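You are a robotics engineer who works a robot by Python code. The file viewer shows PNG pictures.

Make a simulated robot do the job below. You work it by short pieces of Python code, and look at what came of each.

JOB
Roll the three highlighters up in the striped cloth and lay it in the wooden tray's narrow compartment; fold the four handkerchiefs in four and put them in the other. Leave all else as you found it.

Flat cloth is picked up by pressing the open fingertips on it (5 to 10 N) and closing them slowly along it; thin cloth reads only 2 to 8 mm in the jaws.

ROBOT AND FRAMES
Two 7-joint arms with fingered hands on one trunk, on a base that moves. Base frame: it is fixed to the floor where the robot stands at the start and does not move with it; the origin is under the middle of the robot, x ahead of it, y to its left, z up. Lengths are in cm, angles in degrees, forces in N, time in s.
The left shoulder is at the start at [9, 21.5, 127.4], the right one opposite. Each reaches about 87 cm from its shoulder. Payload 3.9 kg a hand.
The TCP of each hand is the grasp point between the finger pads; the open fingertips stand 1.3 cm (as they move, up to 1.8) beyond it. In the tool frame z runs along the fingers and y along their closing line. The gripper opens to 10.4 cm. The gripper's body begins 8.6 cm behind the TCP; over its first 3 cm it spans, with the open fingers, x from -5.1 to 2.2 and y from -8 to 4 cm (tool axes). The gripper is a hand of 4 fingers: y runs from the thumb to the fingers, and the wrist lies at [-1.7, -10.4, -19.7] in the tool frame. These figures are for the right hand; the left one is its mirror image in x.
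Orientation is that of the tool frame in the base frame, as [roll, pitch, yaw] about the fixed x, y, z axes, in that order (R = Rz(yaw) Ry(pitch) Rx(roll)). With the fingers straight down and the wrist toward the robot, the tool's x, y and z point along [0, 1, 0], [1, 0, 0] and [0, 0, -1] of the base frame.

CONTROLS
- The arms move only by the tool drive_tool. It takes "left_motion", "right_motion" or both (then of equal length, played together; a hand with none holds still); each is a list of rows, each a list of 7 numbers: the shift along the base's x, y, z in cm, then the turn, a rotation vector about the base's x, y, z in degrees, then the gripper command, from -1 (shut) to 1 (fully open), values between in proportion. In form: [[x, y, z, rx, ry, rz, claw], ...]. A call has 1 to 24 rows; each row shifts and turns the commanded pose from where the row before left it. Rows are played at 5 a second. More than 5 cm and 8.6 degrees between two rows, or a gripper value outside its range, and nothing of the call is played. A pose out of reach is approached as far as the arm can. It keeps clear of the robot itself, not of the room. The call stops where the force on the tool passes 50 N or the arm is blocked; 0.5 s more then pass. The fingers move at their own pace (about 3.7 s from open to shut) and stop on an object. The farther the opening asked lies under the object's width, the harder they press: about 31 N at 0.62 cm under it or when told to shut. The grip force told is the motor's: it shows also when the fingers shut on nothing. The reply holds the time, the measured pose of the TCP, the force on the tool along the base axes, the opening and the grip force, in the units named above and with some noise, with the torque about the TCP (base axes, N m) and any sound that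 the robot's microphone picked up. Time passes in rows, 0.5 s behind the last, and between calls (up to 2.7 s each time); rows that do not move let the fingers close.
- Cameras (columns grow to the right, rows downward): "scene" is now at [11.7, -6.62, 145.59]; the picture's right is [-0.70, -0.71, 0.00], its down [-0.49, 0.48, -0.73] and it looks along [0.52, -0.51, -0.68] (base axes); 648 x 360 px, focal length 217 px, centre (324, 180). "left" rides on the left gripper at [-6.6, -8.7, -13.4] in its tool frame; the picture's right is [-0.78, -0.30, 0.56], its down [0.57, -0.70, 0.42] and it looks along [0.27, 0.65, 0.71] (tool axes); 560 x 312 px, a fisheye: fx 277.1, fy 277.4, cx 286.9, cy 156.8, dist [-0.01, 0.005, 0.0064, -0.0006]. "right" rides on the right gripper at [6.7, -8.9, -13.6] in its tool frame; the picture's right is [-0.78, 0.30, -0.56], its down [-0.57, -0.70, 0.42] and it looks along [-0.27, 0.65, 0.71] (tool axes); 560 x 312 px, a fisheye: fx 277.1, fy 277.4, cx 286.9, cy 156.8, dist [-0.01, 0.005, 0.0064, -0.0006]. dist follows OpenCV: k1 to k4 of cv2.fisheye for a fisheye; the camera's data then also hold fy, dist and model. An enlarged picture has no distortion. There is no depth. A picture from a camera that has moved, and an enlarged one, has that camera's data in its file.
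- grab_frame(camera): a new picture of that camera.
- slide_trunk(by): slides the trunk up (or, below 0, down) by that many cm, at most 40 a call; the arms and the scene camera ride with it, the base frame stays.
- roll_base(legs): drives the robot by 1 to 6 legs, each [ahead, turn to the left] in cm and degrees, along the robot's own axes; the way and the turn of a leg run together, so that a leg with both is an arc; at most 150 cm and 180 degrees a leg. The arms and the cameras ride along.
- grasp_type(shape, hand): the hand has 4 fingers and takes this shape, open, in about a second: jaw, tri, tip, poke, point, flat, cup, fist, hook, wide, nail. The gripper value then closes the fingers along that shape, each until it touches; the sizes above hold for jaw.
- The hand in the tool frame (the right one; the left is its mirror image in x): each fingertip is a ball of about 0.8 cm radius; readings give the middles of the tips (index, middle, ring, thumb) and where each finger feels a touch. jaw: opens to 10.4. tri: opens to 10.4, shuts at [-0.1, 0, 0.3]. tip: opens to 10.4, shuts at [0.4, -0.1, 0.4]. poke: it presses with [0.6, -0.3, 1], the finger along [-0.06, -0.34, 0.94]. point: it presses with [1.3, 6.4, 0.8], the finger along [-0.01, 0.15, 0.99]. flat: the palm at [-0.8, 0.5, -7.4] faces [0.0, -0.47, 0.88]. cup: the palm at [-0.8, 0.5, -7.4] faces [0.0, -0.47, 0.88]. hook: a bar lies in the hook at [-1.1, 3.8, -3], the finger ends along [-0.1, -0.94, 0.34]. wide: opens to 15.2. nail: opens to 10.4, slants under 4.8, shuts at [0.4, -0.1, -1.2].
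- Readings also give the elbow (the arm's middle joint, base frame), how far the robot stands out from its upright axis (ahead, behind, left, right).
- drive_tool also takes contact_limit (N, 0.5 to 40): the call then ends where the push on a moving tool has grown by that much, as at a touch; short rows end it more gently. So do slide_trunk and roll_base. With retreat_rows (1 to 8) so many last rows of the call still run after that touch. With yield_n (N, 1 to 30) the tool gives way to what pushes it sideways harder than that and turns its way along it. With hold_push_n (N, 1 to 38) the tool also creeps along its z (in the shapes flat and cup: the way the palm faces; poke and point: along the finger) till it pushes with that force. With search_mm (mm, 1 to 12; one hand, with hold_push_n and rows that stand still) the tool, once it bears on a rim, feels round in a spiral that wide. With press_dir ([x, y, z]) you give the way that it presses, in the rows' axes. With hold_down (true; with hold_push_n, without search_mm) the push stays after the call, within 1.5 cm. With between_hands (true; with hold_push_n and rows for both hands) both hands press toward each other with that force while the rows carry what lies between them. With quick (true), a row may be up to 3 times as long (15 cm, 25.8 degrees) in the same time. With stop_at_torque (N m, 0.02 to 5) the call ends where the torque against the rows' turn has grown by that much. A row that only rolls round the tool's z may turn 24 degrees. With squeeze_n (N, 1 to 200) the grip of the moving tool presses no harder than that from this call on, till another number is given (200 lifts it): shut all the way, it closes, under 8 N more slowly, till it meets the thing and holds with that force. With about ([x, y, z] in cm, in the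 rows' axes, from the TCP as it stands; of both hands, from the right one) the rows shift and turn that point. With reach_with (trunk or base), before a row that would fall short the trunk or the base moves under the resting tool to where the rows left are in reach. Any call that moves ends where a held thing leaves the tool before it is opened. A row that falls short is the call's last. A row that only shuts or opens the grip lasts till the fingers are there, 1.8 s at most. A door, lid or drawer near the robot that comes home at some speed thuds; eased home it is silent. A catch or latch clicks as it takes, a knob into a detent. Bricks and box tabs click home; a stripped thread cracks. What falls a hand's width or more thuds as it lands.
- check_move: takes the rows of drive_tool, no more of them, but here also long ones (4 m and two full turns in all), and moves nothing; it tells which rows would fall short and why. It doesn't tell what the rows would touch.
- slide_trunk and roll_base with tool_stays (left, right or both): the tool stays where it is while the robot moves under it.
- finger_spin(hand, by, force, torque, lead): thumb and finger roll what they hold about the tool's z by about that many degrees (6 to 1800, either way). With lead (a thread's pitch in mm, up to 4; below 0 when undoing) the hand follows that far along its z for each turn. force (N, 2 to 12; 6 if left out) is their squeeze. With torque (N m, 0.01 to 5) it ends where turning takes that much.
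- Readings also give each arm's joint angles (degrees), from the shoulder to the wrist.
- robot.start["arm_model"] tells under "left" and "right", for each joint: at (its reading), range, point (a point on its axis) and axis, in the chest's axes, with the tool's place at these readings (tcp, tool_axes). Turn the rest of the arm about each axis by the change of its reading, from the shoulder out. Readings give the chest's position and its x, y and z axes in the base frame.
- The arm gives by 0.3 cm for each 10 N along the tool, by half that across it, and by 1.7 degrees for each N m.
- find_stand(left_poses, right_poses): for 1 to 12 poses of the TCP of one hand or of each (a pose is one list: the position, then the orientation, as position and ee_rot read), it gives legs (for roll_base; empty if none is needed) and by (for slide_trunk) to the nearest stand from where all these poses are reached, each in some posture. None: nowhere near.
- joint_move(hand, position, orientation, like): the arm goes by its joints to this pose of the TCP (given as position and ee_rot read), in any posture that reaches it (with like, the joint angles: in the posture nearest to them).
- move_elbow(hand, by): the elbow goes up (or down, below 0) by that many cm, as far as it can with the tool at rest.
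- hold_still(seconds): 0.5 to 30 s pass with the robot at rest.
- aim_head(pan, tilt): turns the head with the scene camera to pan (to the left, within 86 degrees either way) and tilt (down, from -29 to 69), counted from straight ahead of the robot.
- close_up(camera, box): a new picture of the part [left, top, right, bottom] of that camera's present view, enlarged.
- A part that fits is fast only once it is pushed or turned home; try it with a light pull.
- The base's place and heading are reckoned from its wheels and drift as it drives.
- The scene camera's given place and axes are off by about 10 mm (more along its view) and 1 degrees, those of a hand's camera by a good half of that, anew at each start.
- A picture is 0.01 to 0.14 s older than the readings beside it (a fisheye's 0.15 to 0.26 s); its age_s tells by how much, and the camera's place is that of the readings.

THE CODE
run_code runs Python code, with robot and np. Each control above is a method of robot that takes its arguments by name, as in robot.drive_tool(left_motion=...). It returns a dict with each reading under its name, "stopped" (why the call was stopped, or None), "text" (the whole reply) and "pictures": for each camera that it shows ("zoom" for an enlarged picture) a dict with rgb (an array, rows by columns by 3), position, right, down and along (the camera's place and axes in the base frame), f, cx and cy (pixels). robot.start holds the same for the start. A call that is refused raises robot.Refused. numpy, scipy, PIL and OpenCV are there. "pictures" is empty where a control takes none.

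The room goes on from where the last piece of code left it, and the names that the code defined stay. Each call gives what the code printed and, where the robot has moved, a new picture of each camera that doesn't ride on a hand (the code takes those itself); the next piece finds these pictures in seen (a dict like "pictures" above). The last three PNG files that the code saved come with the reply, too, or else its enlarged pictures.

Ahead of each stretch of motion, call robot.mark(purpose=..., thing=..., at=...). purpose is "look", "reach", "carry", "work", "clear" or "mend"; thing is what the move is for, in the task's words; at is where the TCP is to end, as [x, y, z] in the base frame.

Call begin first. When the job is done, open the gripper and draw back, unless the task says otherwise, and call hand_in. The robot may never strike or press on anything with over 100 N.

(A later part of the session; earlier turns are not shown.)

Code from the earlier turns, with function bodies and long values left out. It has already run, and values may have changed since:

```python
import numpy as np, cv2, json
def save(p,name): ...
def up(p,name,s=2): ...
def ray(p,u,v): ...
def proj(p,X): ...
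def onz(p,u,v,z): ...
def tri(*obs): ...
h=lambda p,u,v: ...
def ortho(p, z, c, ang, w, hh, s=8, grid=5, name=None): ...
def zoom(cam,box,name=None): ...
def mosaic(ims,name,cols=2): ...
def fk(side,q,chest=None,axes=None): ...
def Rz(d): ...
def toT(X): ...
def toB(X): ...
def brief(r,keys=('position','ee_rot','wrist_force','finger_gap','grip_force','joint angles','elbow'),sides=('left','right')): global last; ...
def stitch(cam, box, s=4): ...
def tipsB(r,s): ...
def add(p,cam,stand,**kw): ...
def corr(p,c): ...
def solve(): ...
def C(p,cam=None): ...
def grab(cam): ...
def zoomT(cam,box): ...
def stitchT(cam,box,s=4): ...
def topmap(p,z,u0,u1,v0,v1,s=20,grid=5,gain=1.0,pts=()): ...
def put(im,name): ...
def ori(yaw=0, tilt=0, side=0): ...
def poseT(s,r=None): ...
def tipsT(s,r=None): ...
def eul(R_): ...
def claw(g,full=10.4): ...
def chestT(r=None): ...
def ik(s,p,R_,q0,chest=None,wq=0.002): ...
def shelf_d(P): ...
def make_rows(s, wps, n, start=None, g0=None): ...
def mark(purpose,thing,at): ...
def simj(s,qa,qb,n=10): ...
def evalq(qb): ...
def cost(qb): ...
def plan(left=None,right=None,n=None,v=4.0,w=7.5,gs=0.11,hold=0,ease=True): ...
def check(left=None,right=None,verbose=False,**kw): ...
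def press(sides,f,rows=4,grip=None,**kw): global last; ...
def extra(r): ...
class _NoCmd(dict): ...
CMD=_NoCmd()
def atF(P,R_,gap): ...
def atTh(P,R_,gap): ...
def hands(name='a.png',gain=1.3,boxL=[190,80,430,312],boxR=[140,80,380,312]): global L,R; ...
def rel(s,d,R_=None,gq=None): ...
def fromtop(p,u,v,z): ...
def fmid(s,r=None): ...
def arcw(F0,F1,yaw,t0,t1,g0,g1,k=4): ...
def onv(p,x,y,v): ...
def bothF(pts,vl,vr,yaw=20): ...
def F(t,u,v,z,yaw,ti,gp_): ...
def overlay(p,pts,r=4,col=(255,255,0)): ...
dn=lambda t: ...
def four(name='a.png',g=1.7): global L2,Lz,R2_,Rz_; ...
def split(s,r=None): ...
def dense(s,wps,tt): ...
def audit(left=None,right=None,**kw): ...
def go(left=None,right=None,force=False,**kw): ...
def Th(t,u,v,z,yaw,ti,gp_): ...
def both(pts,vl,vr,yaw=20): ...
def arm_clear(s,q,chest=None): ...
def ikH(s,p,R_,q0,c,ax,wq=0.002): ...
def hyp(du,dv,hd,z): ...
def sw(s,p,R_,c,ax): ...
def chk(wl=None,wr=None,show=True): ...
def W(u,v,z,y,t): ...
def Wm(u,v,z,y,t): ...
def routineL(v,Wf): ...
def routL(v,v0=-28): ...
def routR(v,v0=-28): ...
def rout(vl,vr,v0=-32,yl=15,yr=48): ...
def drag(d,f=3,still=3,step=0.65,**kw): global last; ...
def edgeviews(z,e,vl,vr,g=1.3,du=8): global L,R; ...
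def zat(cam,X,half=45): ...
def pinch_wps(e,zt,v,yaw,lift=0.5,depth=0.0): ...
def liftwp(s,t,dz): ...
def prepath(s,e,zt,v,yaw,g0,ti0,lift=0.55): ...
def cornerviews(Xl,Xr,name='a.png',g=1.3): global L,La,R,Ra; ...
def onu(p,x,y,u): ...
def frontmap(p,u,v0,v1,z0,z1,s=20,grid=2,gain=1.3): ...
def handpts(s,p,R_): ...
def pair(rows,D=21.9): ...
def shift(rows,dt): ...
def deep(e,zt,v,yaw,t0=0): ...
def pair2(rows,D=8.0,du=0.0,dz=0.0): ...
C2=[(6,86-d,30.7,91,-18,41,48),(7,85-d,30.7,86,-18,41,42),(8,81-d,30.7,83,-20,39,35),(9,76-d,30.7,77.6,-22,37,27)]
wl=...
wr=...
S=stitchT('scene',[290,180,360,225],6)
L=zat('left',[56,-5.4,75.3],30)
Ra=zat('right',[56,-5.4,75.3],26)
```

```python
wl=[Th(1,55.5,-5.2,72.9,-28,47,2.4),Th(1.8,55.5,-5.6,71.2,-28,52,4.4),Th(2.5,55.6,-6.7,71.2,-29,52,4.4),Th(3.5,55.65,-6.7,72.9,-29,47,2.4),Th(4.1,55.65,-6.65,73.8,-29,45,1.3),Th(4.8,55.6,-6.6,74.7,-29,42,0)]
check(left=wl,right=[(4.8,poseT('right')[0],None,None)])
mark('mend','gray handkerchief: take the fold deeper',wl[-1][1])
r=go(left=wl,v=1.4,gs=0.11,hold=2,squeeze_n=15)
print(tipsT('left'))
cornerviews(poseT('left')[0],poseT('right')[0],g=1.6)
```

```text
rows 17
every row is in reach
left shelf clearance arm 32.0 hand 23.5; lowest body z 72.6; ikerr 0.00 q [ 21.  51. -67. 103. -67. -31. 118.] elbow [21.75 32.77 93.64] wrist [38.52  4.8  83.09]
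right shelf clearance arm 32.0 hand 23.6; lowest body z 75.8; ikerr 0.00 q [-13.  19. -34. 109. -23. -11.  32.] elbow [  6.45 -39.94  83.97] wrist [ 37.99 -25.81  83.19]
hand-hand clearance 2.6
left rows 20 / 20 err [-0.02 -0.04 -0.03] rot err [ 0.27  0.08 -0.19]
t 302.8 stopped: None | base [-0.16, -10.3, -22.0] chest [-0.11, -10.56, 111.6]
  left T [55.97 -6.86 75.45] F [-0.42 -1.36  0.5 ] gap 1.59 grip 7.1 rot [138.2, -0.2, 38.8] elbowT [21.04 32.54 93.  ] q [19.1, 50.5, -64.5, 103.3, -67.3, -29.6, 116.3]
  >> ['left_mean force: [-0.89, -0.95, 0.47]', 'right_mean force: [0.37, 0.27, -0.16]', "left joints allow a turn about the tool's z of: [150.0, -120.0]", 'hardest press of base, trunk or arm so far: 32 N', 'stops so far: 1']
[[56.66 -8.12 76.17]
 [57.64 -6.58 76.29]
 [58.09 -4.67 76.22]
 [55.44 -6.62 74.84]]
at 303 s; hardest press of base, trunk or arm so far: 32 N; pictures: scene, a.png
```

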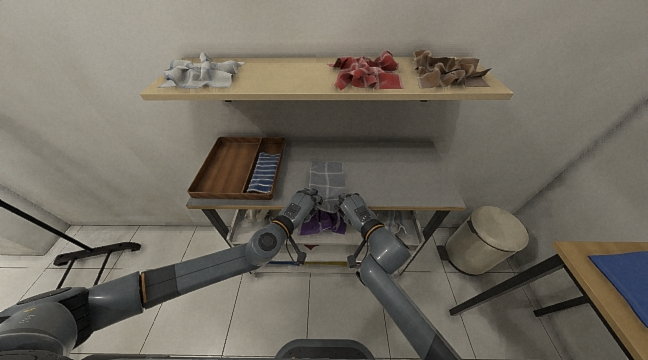

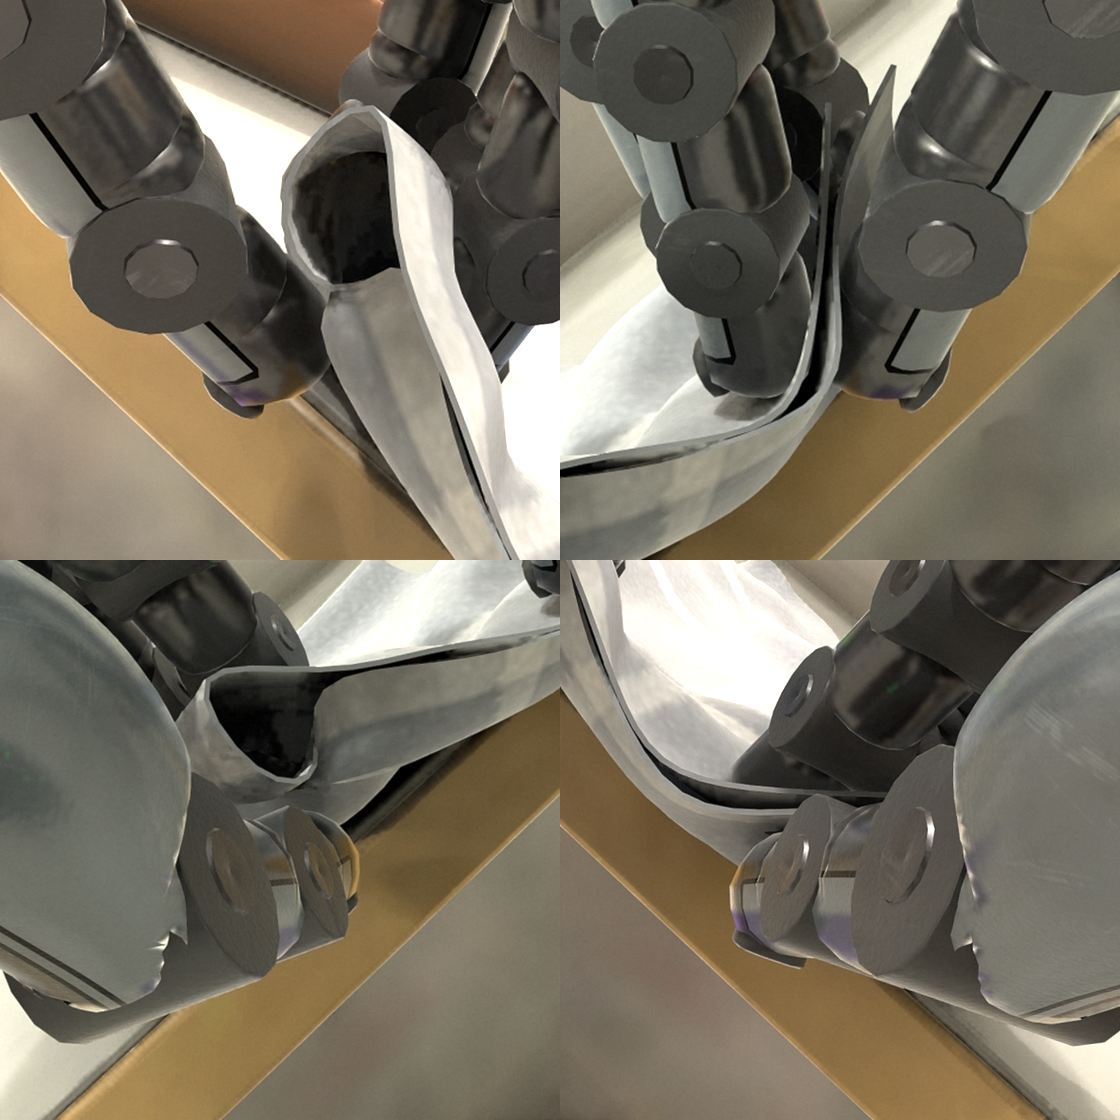

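```python
C1=[(.5,55.9,-6.8,80,-28,29,42),(1.7,56.5,-4,94,-25,33,44),(2.3,56,5,100.5,-22,37,46),(3.3,55,25,99,-18,41,45),(3.8,55.5,30.2,94,-18,41,44),(4.4,59.5,30.2,88.5,-18,41,42),(5.1,66,30.2,86.5,-18,41,42)]
wl,wr=pair2(C1+C2,D=7.9,du=-.2); chk(wl,wr)
wl,wr=pair2(C1,D=7.9,du=-.2); check(left=wl,right=wr,v=3.6)
mark('carry','gray handkerchief into the wide compartment',wl[-1][1])
r=go(left=wl,right=wr,v=3.6)
S=stitchT('scene',[140,110,300,230],5); put(np.clip(S['rgb']*1.3,0,255).astype(np.uint8),'b.png')
L=grab('left'); R=grab('right')
mosaic([cv2.resize(np.clip(x['rgb']*1.4,0,255).astype(np.uint8),None,fx=1.6,fy=1.6) for x in (L,R)],'a.png')
```

```text
every row is in reach
rows 21
every row is in reach
left shelf clearance arm 20.5 hand 9.5; lowest body z 75.7; ikerr 5.98 q [ 10.  87. -35.  95. -90. -13. 171.] elbow [ 15.5   41.11 109.06] wrist [45.4  32.42 94.84]
right shelf clearance arm 14.7 hand 8.9; lowest body z 75.8; ikerr 0.00 q [ 44. -15. -48.  52. -37. -20.  64.] elbow [ 29.93 -19.8   92.48] wrist [51.12  7.31 94.13]
hand-hand clearance 2.8
left rows 21 / 21 err [ 0.05 -0.01 -0.02] rot err [-0.03  0.22  0.01]
right rows 21 / 21 err [ 0.   -0.06 -0.06] rot err [ 0.44  0.25 -0.09]
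t 308.0 stopped: None | base [-0.16, -10.29, -22.0] chest [-0.11, -10.51, 111.56]
  left T [66.05 30.19 86.48] F [-1.22 -1.25 -0.6 ] gap 0.3 grip 7.0 rot [138.2, 0.1, 50.0] elbowT [12.3  37.33 96.49] q [-3.4, 59.9, -9.3, 89.1, -30.1, 14.8, 86.6]
  right T [65.8  22.24 86.44] F [ 0.31  1.1  -0.6 ] gap 0.0 grip 14.8 rot [137.9, -0.5, 108.9] elbowT [ 36.32 -23.7   97.8 ] q [61.9, -1.5, -75.7, 54.0, -32.6, -26.6, 100.3]
  >> ["left joints allow a turn about the tool's z of: [290.0, -180.0]", "right joints allow a turn about the tool's z of: [30.0, -70.0]", 'hardest press of base, trunk or arm so far: 32 N', 'stops so far: 1']
at 308 s; hardest press of base, trunk or arm so far: 32 N; pictures: scene, b.png, a.png
```

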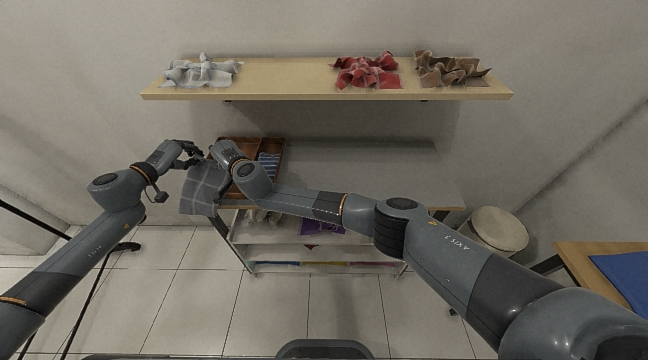

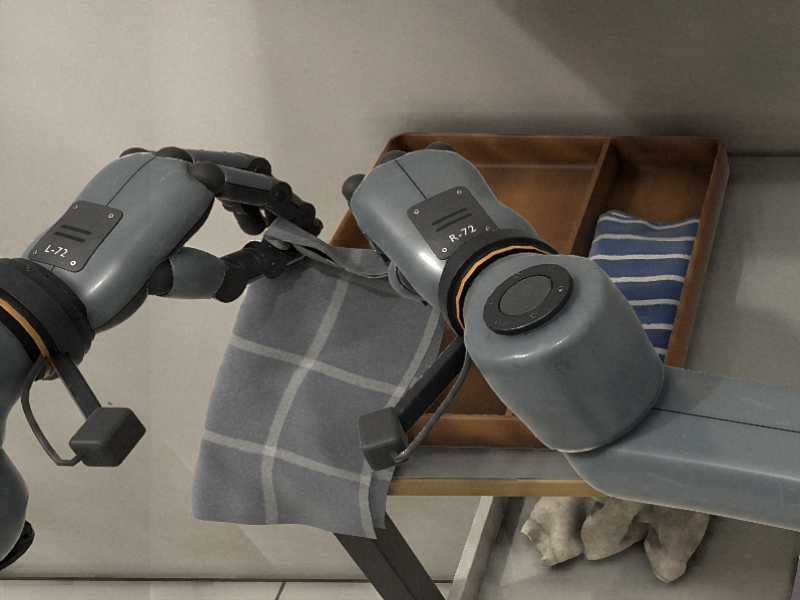

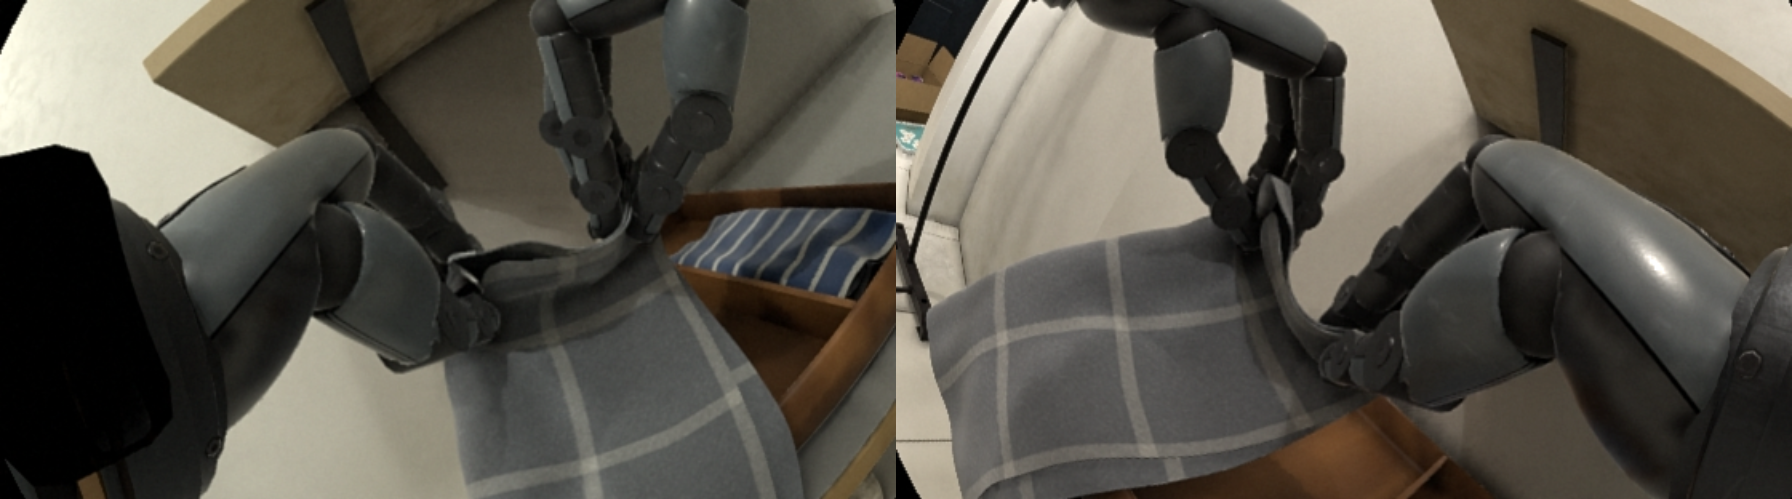

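```python
A=tri((S,307,363),(R,(1125-896)/1.6,322/1.6),(L,588/1.6,465/1.6)); B=tri((S,269,452),(R,(1000-896)/1.6,330/1.6))
A2=tri((S,384,387),(R,(1140-896)/1.6,445/1.6),(L,737/1.6,392/1.6))
A0=tri((S,346,270),(R,(1255-896)/1.6,312/1.6),(L,548/1.6,330/1.6))
print(A0,A,B,A2,sep='\n')
for X in (A[0],A2[0]): print('dist to L,R TCP',np.linalg.norm(X-poseT('left')[0]),np.linalg.norm(X-poseT('right')[0]))
```

```text
(array([67.23, 28.05, 83.36]), [0.29, 0.37, 0.09])
(array([62.42, 30.46, 79.74]), [0.27, 0.53, 0.28])
(array([57.89, 32.82, 76.37]), [0.41, 0.41])
(array([60.17, 24.53, 79.36]), [0.38, 0.33, 0.34])
dist to L,R TCP 7.6619362233888735 11.133224501853405
dist to L,R TCP 10.82985249169038 9.329985065528357
at 308 s; hardest press of base, trunk or arm so far: 32 N; pictures: none, as the robot has not moved
```

```python
def pair3(rows,D,off):
    """rows: t,u,v,z of the middle between the pinches, strip angle, yawL,yawR,tilt; right pinch is 'off' nearer the hem"""
    wl=[];wr=[]
    for t,u,v,z,al,yl,yr,ti in rows:
        a=np.radians(al); h=np.array([off*np.sin(a),-D,off*np.cos(a)])/2; c=np.array([u,v,z])
        wl.append((t,c-h,ori(yl,ti),None)); wr.append((t,c+h,ori(yr,ti),None))
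    return wl,wr
C1=[(.7,60.5,26,93,10,-19,39,43),(1.3,56.5,26,98,0,-19,39,44)]
wl,wr=pair3(C1,8.9,3.2); check(left=wl,right=wr)
mark('mend','gray handkerchief: straighten the hanging strip',wl[-1][1])
r=go(left=wl,right=wr,v=3.0)
S=stitchT('scene',[140,90,300,230],5); put(np.clip(S['rgb']*1.3,0,255).astype(np.uint8),'b.png')
L=grab('left'); R=grab('right')
mosaic([frontmap(x,57.3,14,40,72,104,s=20,gain=1.6) for x in (S,L,R)],'a.png',cols=3)
```

```text
rows 6
every row is in reach
left shelf clearance arm 18.9 hand 9.2; lowest body z 86.7; ikerr 0.00 q [-32.  67.  17. 111. -28.  15.  95.] elbow [  2.52  39.1  102.71] wrist [ 37.03  38.94 103.28]
right shelf clearance arm 15.2 hand 5.9; lowest body z 86.6; ikerr 0.00 q [ 68.   8. -74.  90. -12. -55.  82.] elbow [ 38.96 -27.23 101.02] wrist [ 41.11   6.92 106.49]
hand-hand clearance 3.2
left rows 7 / 7 err [-0.01 -0.11  0.07] rot err [-0.22 -0.03 -0.19]
right rows 7 / 7 err [ 0.02  0.01 -0.04] rot err [-0.53  0.34  0.2 ]
t 310.3 stopped: None | base [-0.16, -10.3, -22.0] chest [-0.08, -10.51, 111.71]
  left T [56.49 30.34 96.47] F [-1.34 -4.42  1.2 ] gap 0.15 grip 14.6 rot [135.9, 0.2, 48.8] elbowT [  2.46  39.06 102.9 ] q [-32.4, 67.5, 16.7, 111.3, -26.7, 15.1, 93.2]
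  right T [56.52 21.56 99.56] F [ 1.12  3.9  -1.6 ] gap 0.0 grip 14.8 rot [136.6, 0.2, 107.2] elbowT [ 38.94 -27.31 101.2 ] q [67.7, 7.5, -74.3, 90.3, -11.5, -54.8, 81.6]
  >> ["left joints allow a turn about the tool's z of: [300.0, -150.0]", "right joints allow a turn about the tool's z of: [40.0, -110.0]", 'hardest press of base, trunk or arm so far: 32 N', 'stops so far: 1']
at 312 s; hardest press of base, trunk or arm so far: 32 N; pictures: scene, b.png, a.png
```

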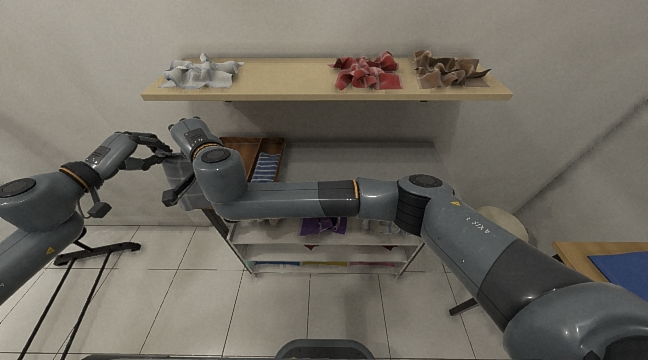

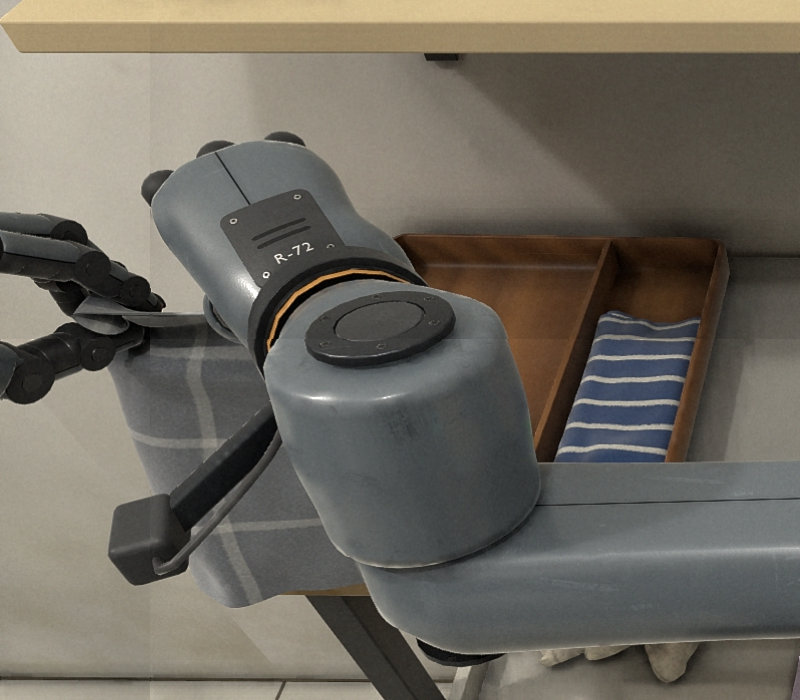

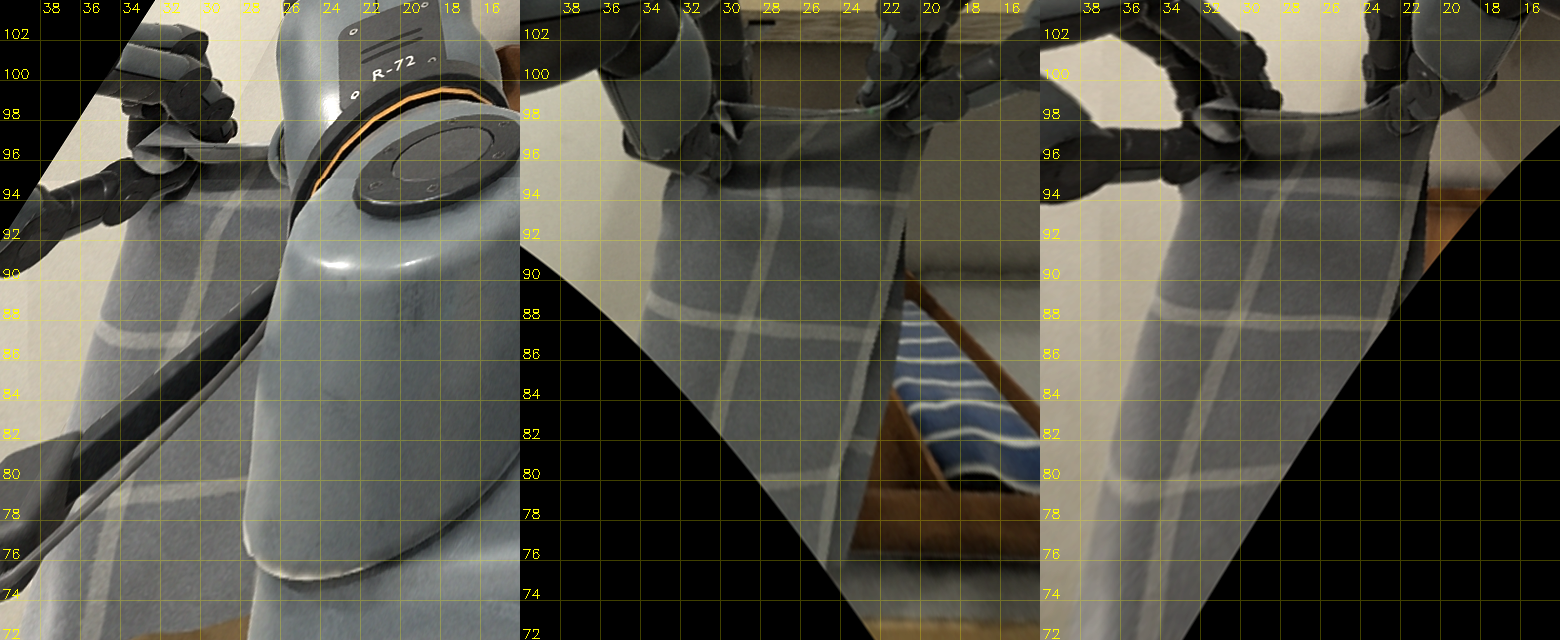

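```python
S=stitchT('scene',[140,150,260,225],6); put(np.clip(S['rgb']*1.5,0,255).astype(np.uint8),'b.png')
L=grab('left'); R=grab('right')
mosaic([cv2.resize(np.clip(x['rgb']*1.4,0,255).astype(np.uint8),None,fx=1.6,fy=1.6) for x in (L,R)],'a.png')
```

```text
at 312 s; hardest press of base, trunk or arm so far: 32 N; pictures: b.png, a.png
```

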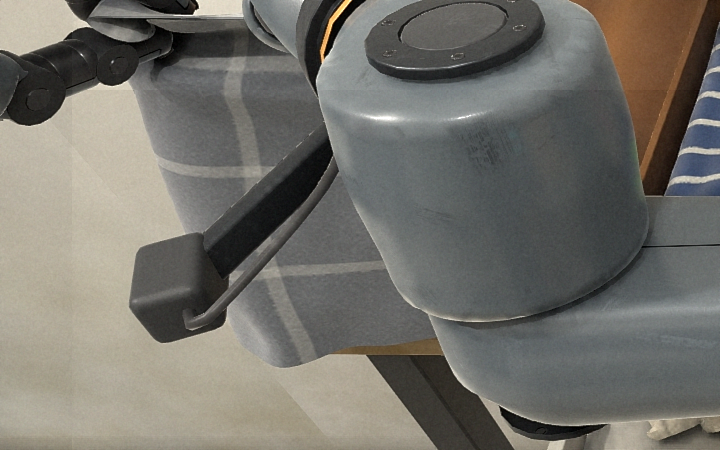

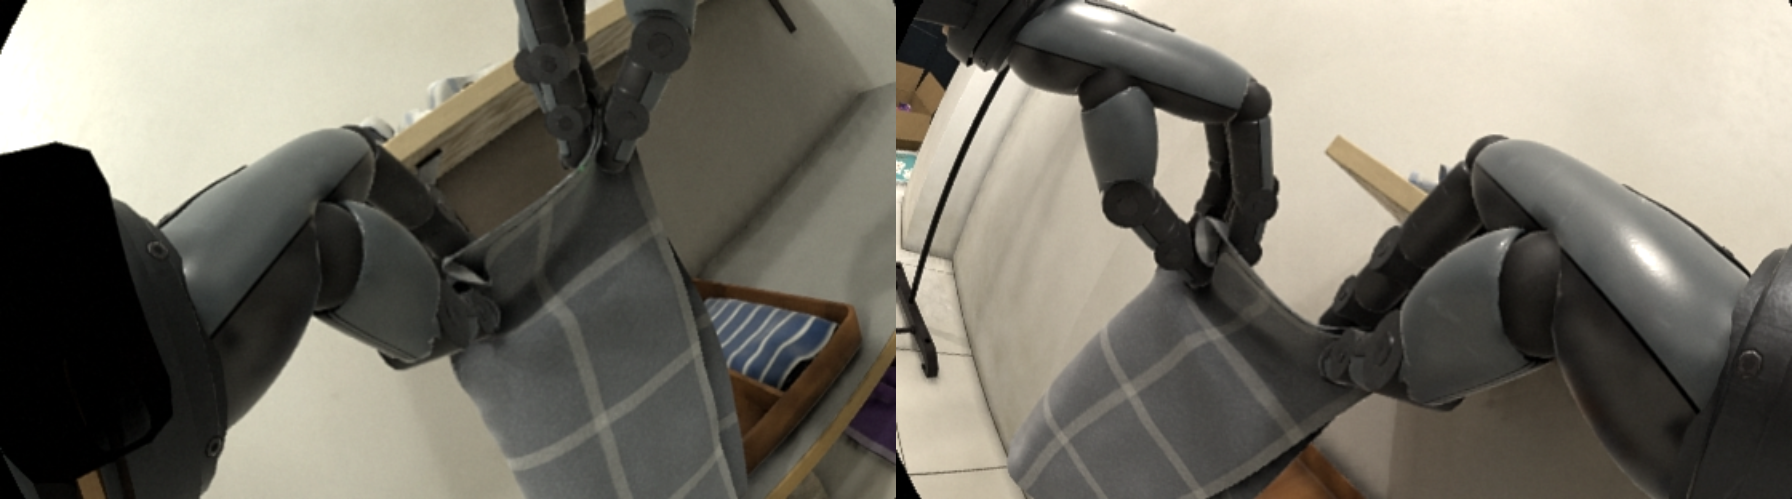

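```python
f_=1/1.6
print('1st',tri((S,236,66),(L,560*f_,305*f_),(R,(1207-896)*f_,335*f_)))
print('2nd',tri((S,250,172),(L,602*f_,422*f_),(R,(1128-896)*f_,388*f_)))
print('3rd',tri((S,277,272),(R,(1062-896)*f_,438*f_)))
print('side 1st',tri((L,657*f_,232*f_),(R,(1350-896)*f_,390*f_)))
print('side 2nd',tri((L,697*f_,352*f_),(R,(1293-896)*f_,428*f_)))
```

```text
1st (array([56.37, 27.36, 94.69]), [0.14, 0.29, 0.2])
2nd (array([55.33, 28.99, 89.37]), [0.14, 0.26, 0.37])
3rd (array([57.15, 33.23, 79.67]), [0.15, 0.15])
side 1st (array([57.84, 21.06, 95.47]), [1.84, 1.84])
side 2nd (array([57.06, 22.65, 91.04]), [3.24, 3.24])
at 312 s; hardest press of base, trunk or arm so far: 32 N; pictures: none, as the robot has not moved
```

```python
C1=[(.6,56,24,93.5,5,-19,39,43),(1.2,59.5,24,88.5,20,-19,39,42),(1.9,66,24.3,86.5,35,-19,39,42)]
C2=[(3,73,25,91,20,-19,39,48),(4,72,25.5,86,0,-19,39,42),(5,68,25.5,83,-35,-20,39,35),(6,64,25.5,78,-75,-22,37,27)]
wl,wr=pair3(C1+C2,8.1,3.9); chk(wl,wr)
wl,wr=pair3(C1,8.1,3.9); check(left=wl,right=wr)
mark('carry','gray handkerchief into the wide compartment',wl[-1][1])
r=go(left=wl,right=wr,v=2.8)
S=stitchT('scene',[140,110,300,230],5); put(np.clip(S['rgb']*1.3,0,255).astype(np.uint8),'b.png')
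L=grab('left'); R=grab('right')
mosaic([cv2.resize(np.clip(x['rgb']*1.4,0,255).astype(np.uint8),None,fx=1.6,fy=1.6) for x in (L,R)],'a.png')
```

```text
every row is in reach
rows 6
every row is in reach
left shelf clearance arm 20.5 hand 9.9; lowest body z 85.1; ikerr 0.00 q [ -6.  57.  -9.  91. -32.  15.  84.] elbow [11.28 36.51 95.26] wrist [45.65 36.75 92.52]
right shelf clearance arm 13.6 hand 7.1; lowest body z 88.3; ikerr 0.00 q [ 63.   2. -76.  59. -27. -30.  97.] elbow [ 37.32 -25.37  98.66] wrist [51.92  5.78 95.72]
hand-hand clearance 3.8
left rows 9 / 9 err [0.02 0.12 0.03] rot err [ 0.16 -0.16  0.31]
right rows 9 / 9 err [-0.02 -0.06 -0.02] rot err [ 0.24 -0.45 -0.19]
t 314.0 stopped: None | base [-0.16, -10.29, -22.0] chest [-0.13, -10.53, 111.8]
  left T [64.9  28.47 84.93] F [-0.09 -1.65  0.2 ] gap 0.11 grip 7.2 rot [137.9, -0.2, 49.3] elbowT [11.25 36.47 95.4 ] q [-5.7, 56.7, -9.0, 91.3, -30.2, 14.1, 82.7]
  right T [67.1  20.19 88.08] F [-0.64  1.58 -0.5 ] gap 0.0 grip 15.1 rot [137.5, 0.1, 106.8] elbowT [ 37.34 -25.37  98.8 ] q [63.3, 2.4, -76.5, 58.6, -28.7, -29.7, 98.6]
  >> ["left joints allow a turn about the tool's z of: [280.0, -90.0]", "right joints allow a turn about the tool's z of: [40.0, -80.0]", 'hardest press of base, trunk or arm so far: 32 N', 'stops so far: 1']
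at 314 s; hardest press of base, trunk or arm so far: 32 N; pictures: scene, b.png, a.png
```

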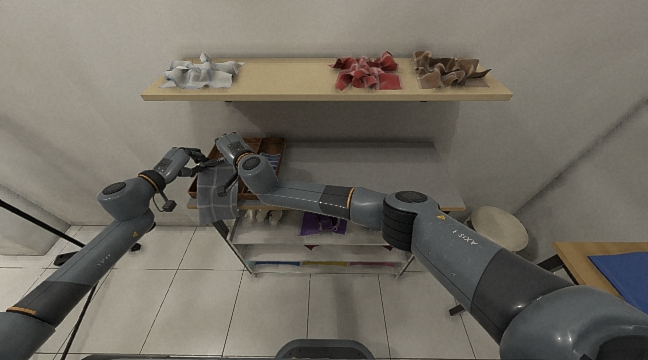

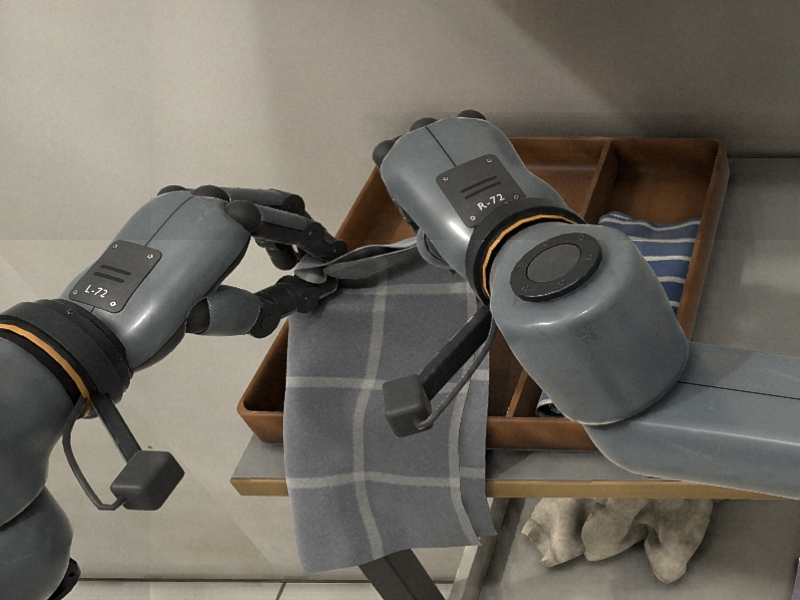

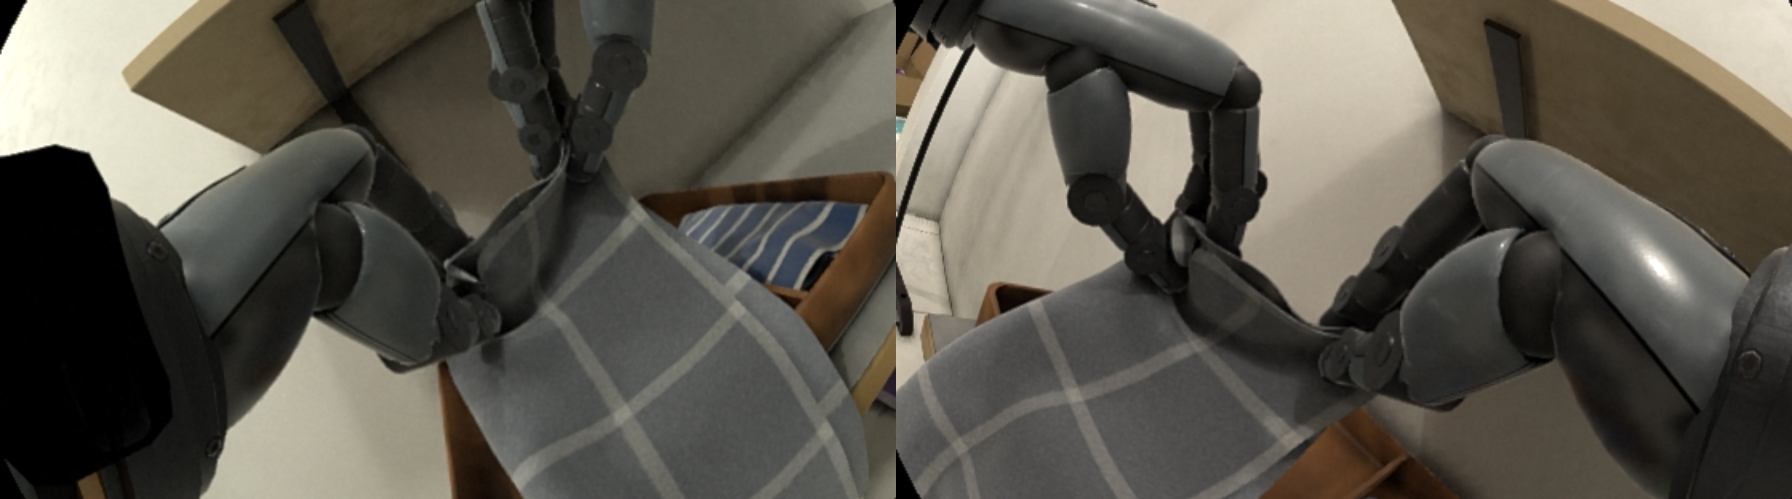

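```python
mark('carry','gray handkerchief to the far end of the wide compartment',poseT('left')[0]+[13,0,0])
r=robot.roll_base(legs=[[13,0]]); brief(r); CMD.clear(); extra(r)
S=stitchT('scene',[100,110,300,260],4); put(np.clip(S['rgb']*1.3,0,255).astype(np.uint8),'b.png')
L=grab('left'); R=grab('right')
mosaic([cv2.resize(np.clip(x['rgb']*1.4,0,255).astype(np.uint8),None,fx=1.6,fy=1.6) for x in (L,R)],'a.png')
put(topmap(S,77.5,54,94,2,46,s=20,grid=2,gain=1.4),'c.png')
```

```text
t 316.3 stopped: None | base [11.9, -15.32, -22.0] chest [11.97, -15.28, 111.76]
  left T [77.88 28.62 84.9 ] F [-0.33 -1.86  0.4 ] gap 0.04 grip 6.6 rot [137.8, -0.3, 49.4] elbowT [24.27 36.57 95.31] q [-5.7, 56.6, -9.0, 91.3, -30.2, 14.1, 82.7]
  right T [80.06 20.37 88.11] F [ 0.09  1.11 -0.7 ] gap 0.0 grip 14.8 rot [137.5, 0.0, 106.8] elbowT [ 50.34 -25.29  98.68] q [63.2, 2.3, -76.5, 58.7, -28.7, -29.9, 98.5]
  >> ['hardest press of base, trunk or arm so far: 32 N', 'stops so far: 1']
at 316 s; hardest press of base, trunk or arm so far: 32 N; pictures: scene, b.png, a.png, c.png
```

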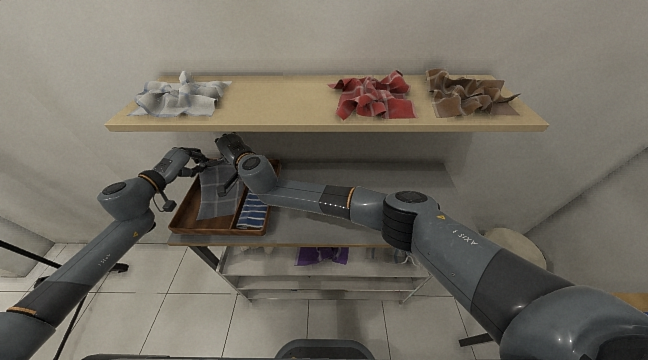

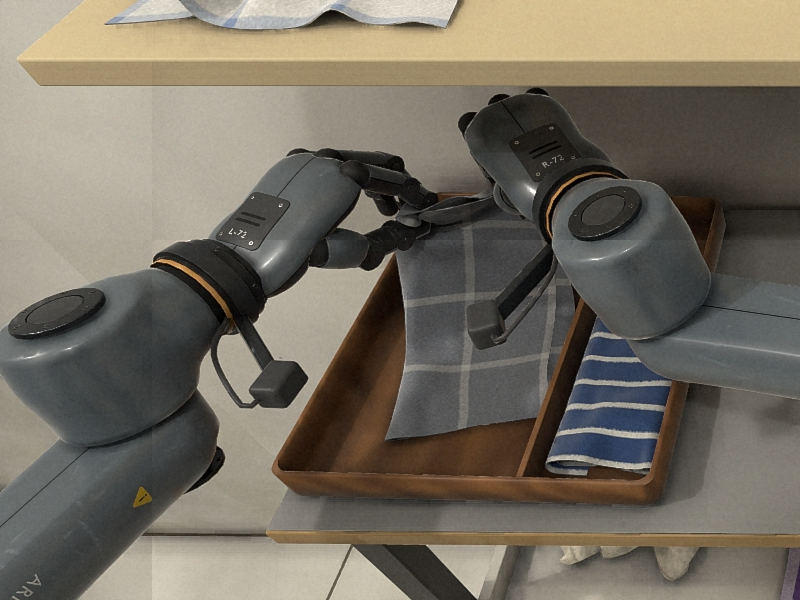

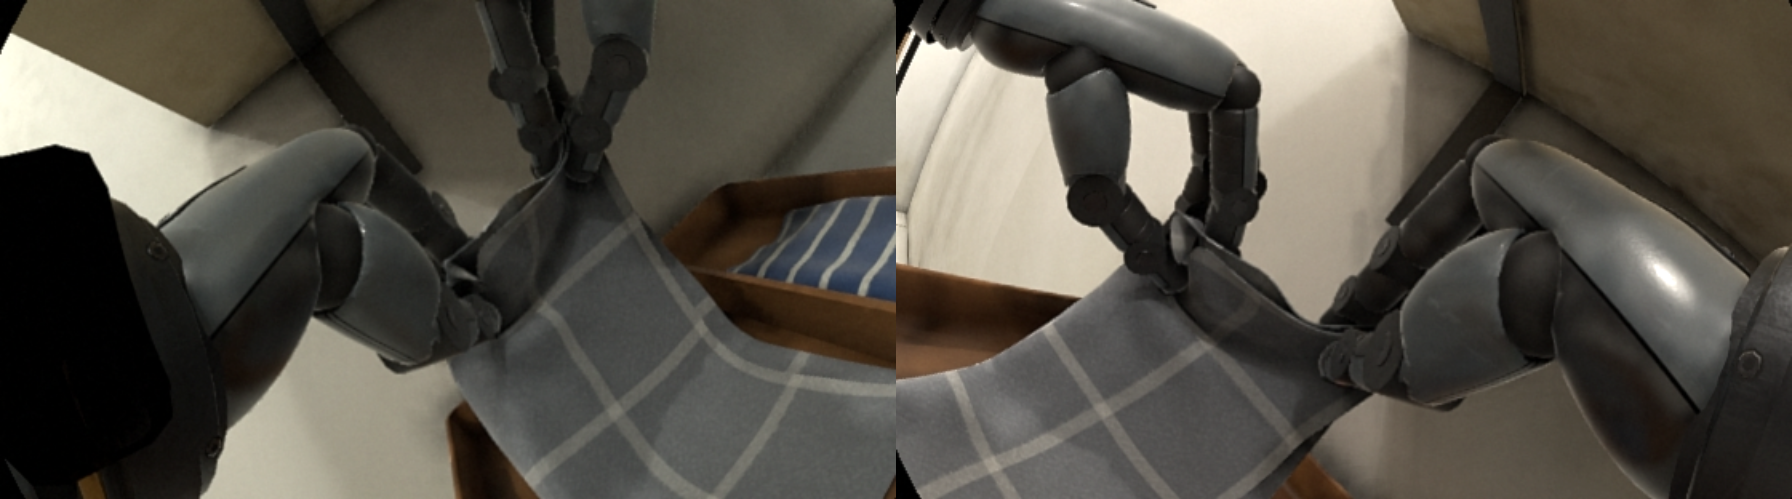

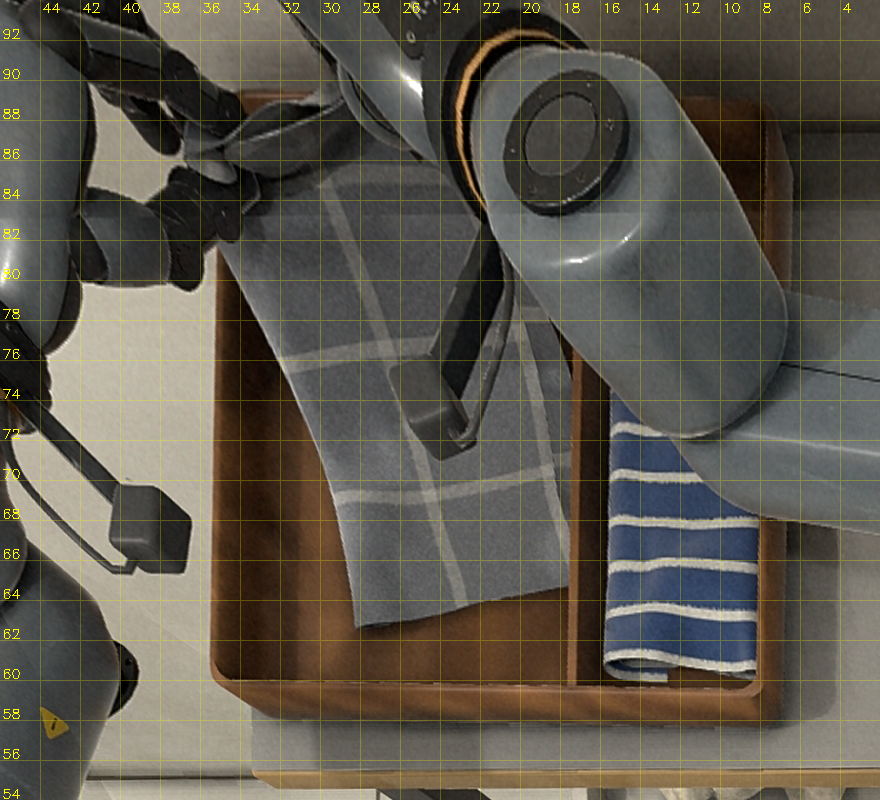

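```python
C2=[(.6,82.3,25.7,88.2,25,-19,39,45),(1.2,84.6,26.2,90.3,15,-19,39,47)]
wl,wr=pair3(C2,8.35,3.1); check(left=wl,right=wr)
mark('work','gray handkerchief: second fold in the wide compartment',wl[-1][1])
r=go(left=wl,right=wr,v=2.0)
print(arm_clear('right',np.array(last['right_joint angles'])))
S=stitchT('scene',[150,130,300,240],6); put(np.clip(S['rgb']*1.3,0,255).astype(np.uint8),'b.png')
L=grab('left'); R=grab('right')
mosaic([topmap(x,75.0,58,92,12,40,s=22,grid=2,gain=1.6) for x in (S,L,R)],'a.png',cols=3)
```

```text
rows 3
every row is in reach
left shelf clearance arm 6.3 hand 6.6; lowest body z 85.1; ikerr 0.00 q [  8.  55. -12.  79. -28.  19.  82.] elbow [30.06 35.72 95.16] wrist [64.42 38.97 94.56]
right shelf clearance arm 2.5 hand 3.5; lowest body z 88.2; ikerr 0.00 q [ 69.  -5. -71.  39. -45. -19. 115.] elbow [ 50.15 -21.12 101.13] wrist [69.35  7.19 97.57]
hand-hand clearance 4.2
left rows 5 / 5 err [ 0.09  0.   -0.03] rot err [ 0.13  0.06 -0.19]
right rows 5 / 5 err [ 0.08  0.03 -0.07] rot err [-0.08 -0.06 -0.19]
t 317.8 stopped: None | base [11.9, -15.32, -22.0] chest [12.05, -15.27, 111.68]
  left T [84.29 30.38 88.77] F [-0.59 -0.67 -0.1 ] gap 0.04 grip 6.7 rot [133.1, -0.1, 48.8] elbowT [30.18 35.79 95.2 ] q [8.0, 55.1, -12.1, 78.8, -27.6, 19.4, 81.5]
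  right T [85.08 22.06 91.73] F [ 0.52 -0.22 -0.8 ] gap 0.0 grip 15.1 rot [133.0, 0.1, 106.8] elbowT [ 51.06 -21.42 102.6 ] q [73.3, -2.9, -79.4, 39.9, -41.1, -21.1, 121.3]
  >> ["left joints allow a turn about the tool's z of: [290.0, -200.0]", "right joints allow a turn about the tool's z of: [30.0, -10.0]", 'hardest press of base, trunk or arm so far: 32 N', 'stops so far: 1']
(2.548293200471761, array([ 51.07, -21.37, 102.67]), array([69.37,  7.34, 97.58]))
at 318 s; hardest press of base, trunk or arm so far: 32 N; pictures: scene, b.png, a.png
```

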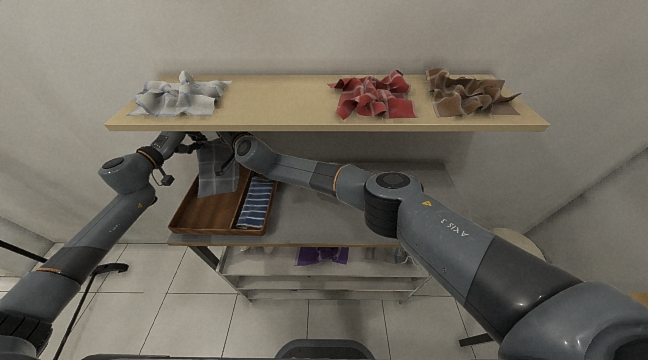

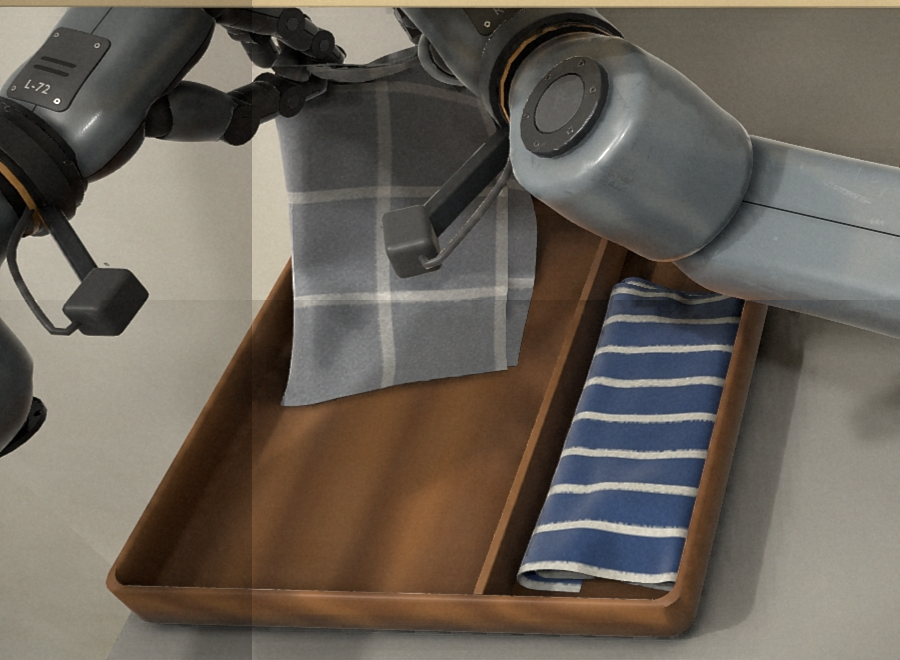

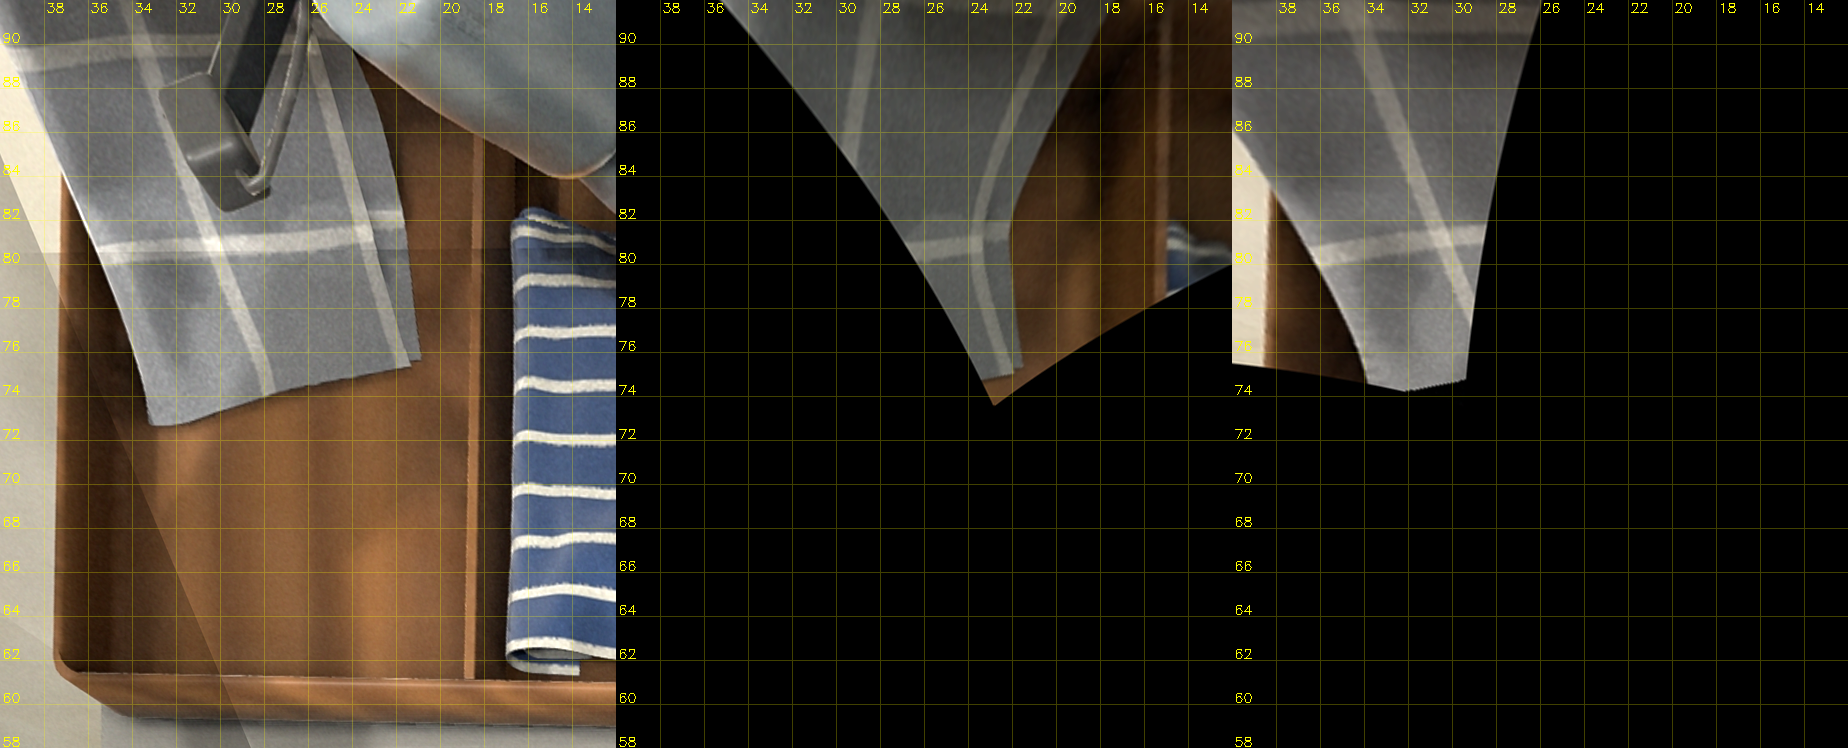

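```python
wl=[(.6,[86.0,29.3,88.2],ori(-19,45),None),(1.3,[86.0,29.2,83.9],ori(-19,42),None),(2,[83.3,29.5,81.2],ori(-21,36),None),(2.7,[79.0,29.9,78.4],ori(-23,28),None)]
wr=[(.6,[85.4,21.0,90.6],ori(38,45),None),(1.3,[85.5,20.9,86.4],ori(38,42),None),(2,[82.0,21.3,83.0],ori(37,36),None),(2.7,[77.2,21.6,78.6],ori(36,28),None)]
check(left=wl,right=wr,v=2.0)
mark('work','gray handkerchief: second fold in the wide compartment',wl[-1][1])
r=go(left=wl,right=wr,v=2.0)
print(arm_clear('right',np.array(last['right_joint angles'])))
S=stitchT('scene',[150,130,300,240],6); put(np.clip(S['rgb']*1.3,0,255).astype(np.uint8),'b.png')
L=zoomT('left',[200,40,472,312]); R=zoomT('right',[100,40,372,312])
mosaic([np.clip(x['rgb']*1.5,0,255).astype(np.uint8) for x in (L,R)],'c.png')
mosaic([topmap(x,75.0,66,92,14,38,s=25,grid=2,gain=1.6) for x in (S,L,R)],'a.png',cols=3)
```

```text
rows 11
every row is in reach
left shelf clearance arm 5.6 hand 6.6; lowest body z 80.5; ikerr 0.00 q [  8.  67. -28.  79. -31.  19.  92.] elbow [29.28 38.55 99.49] wrist [62.67 38.66 90.85]
right shelf clearance arm 2.5 hand 3.5; lowest body z 80.7; ikerr 0.00 q [ 69.  -5. -92.  51.  -5. -34.  96.] elbow [ 49.8  -21.33 100.03] wrist [63.26  9.4  91.06]
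hand-hand clearance 3.0
left rows 11 / 11 err [-0.12 -0.15 -0.07] rot err [-0.28  0.12 -0.19]
right rows 11 / 11 err [-0.12 -0.   -0.04] rot err [-0.    0.    0.11]
t 320.7 stopped: None | base [11.9, -15.32, -22.0] chest [12.05, -15.31, 111.81]
  left T [78.88 29.75 78.33] F [-1.81 -3.53 -1.  ] gap 0.04 grip 15.2 rot [152.0, 0.3, 44.8] elbowT [29.23 38.44 99.59] q [7.5, 66.7, -28.5, 79.2, -30.3, 18.7, 91.7]
  right T [77.08 21.6  78.56] F [1.68 3.05 0.7 ] gap 0.0 grip 14.8 rot [152.0, 0.0, 104.1] elbowT [ 51.01 -20.79 103.19] q [77.0, -3.9, -103.7, 51.9, -0.2, -33.1, 109.0]
  >> ["left joints allow a turn about the tool's z of: [360.0, -190.0]", "right joints allow a turn about the tool's z of: [30.0, -60.0]", 'hardest press of base, trunk or arm so far: 32 N', 'stops so far: 1']
(8.847300398487201, array([ 51.03, -20.82, 103.24]), array([63.19,  9.38, 91.02]))
at 321 s; hardest press of base, trunk or arm so far: 32 N; pictures: scene, b.png, c.png, a.png
```

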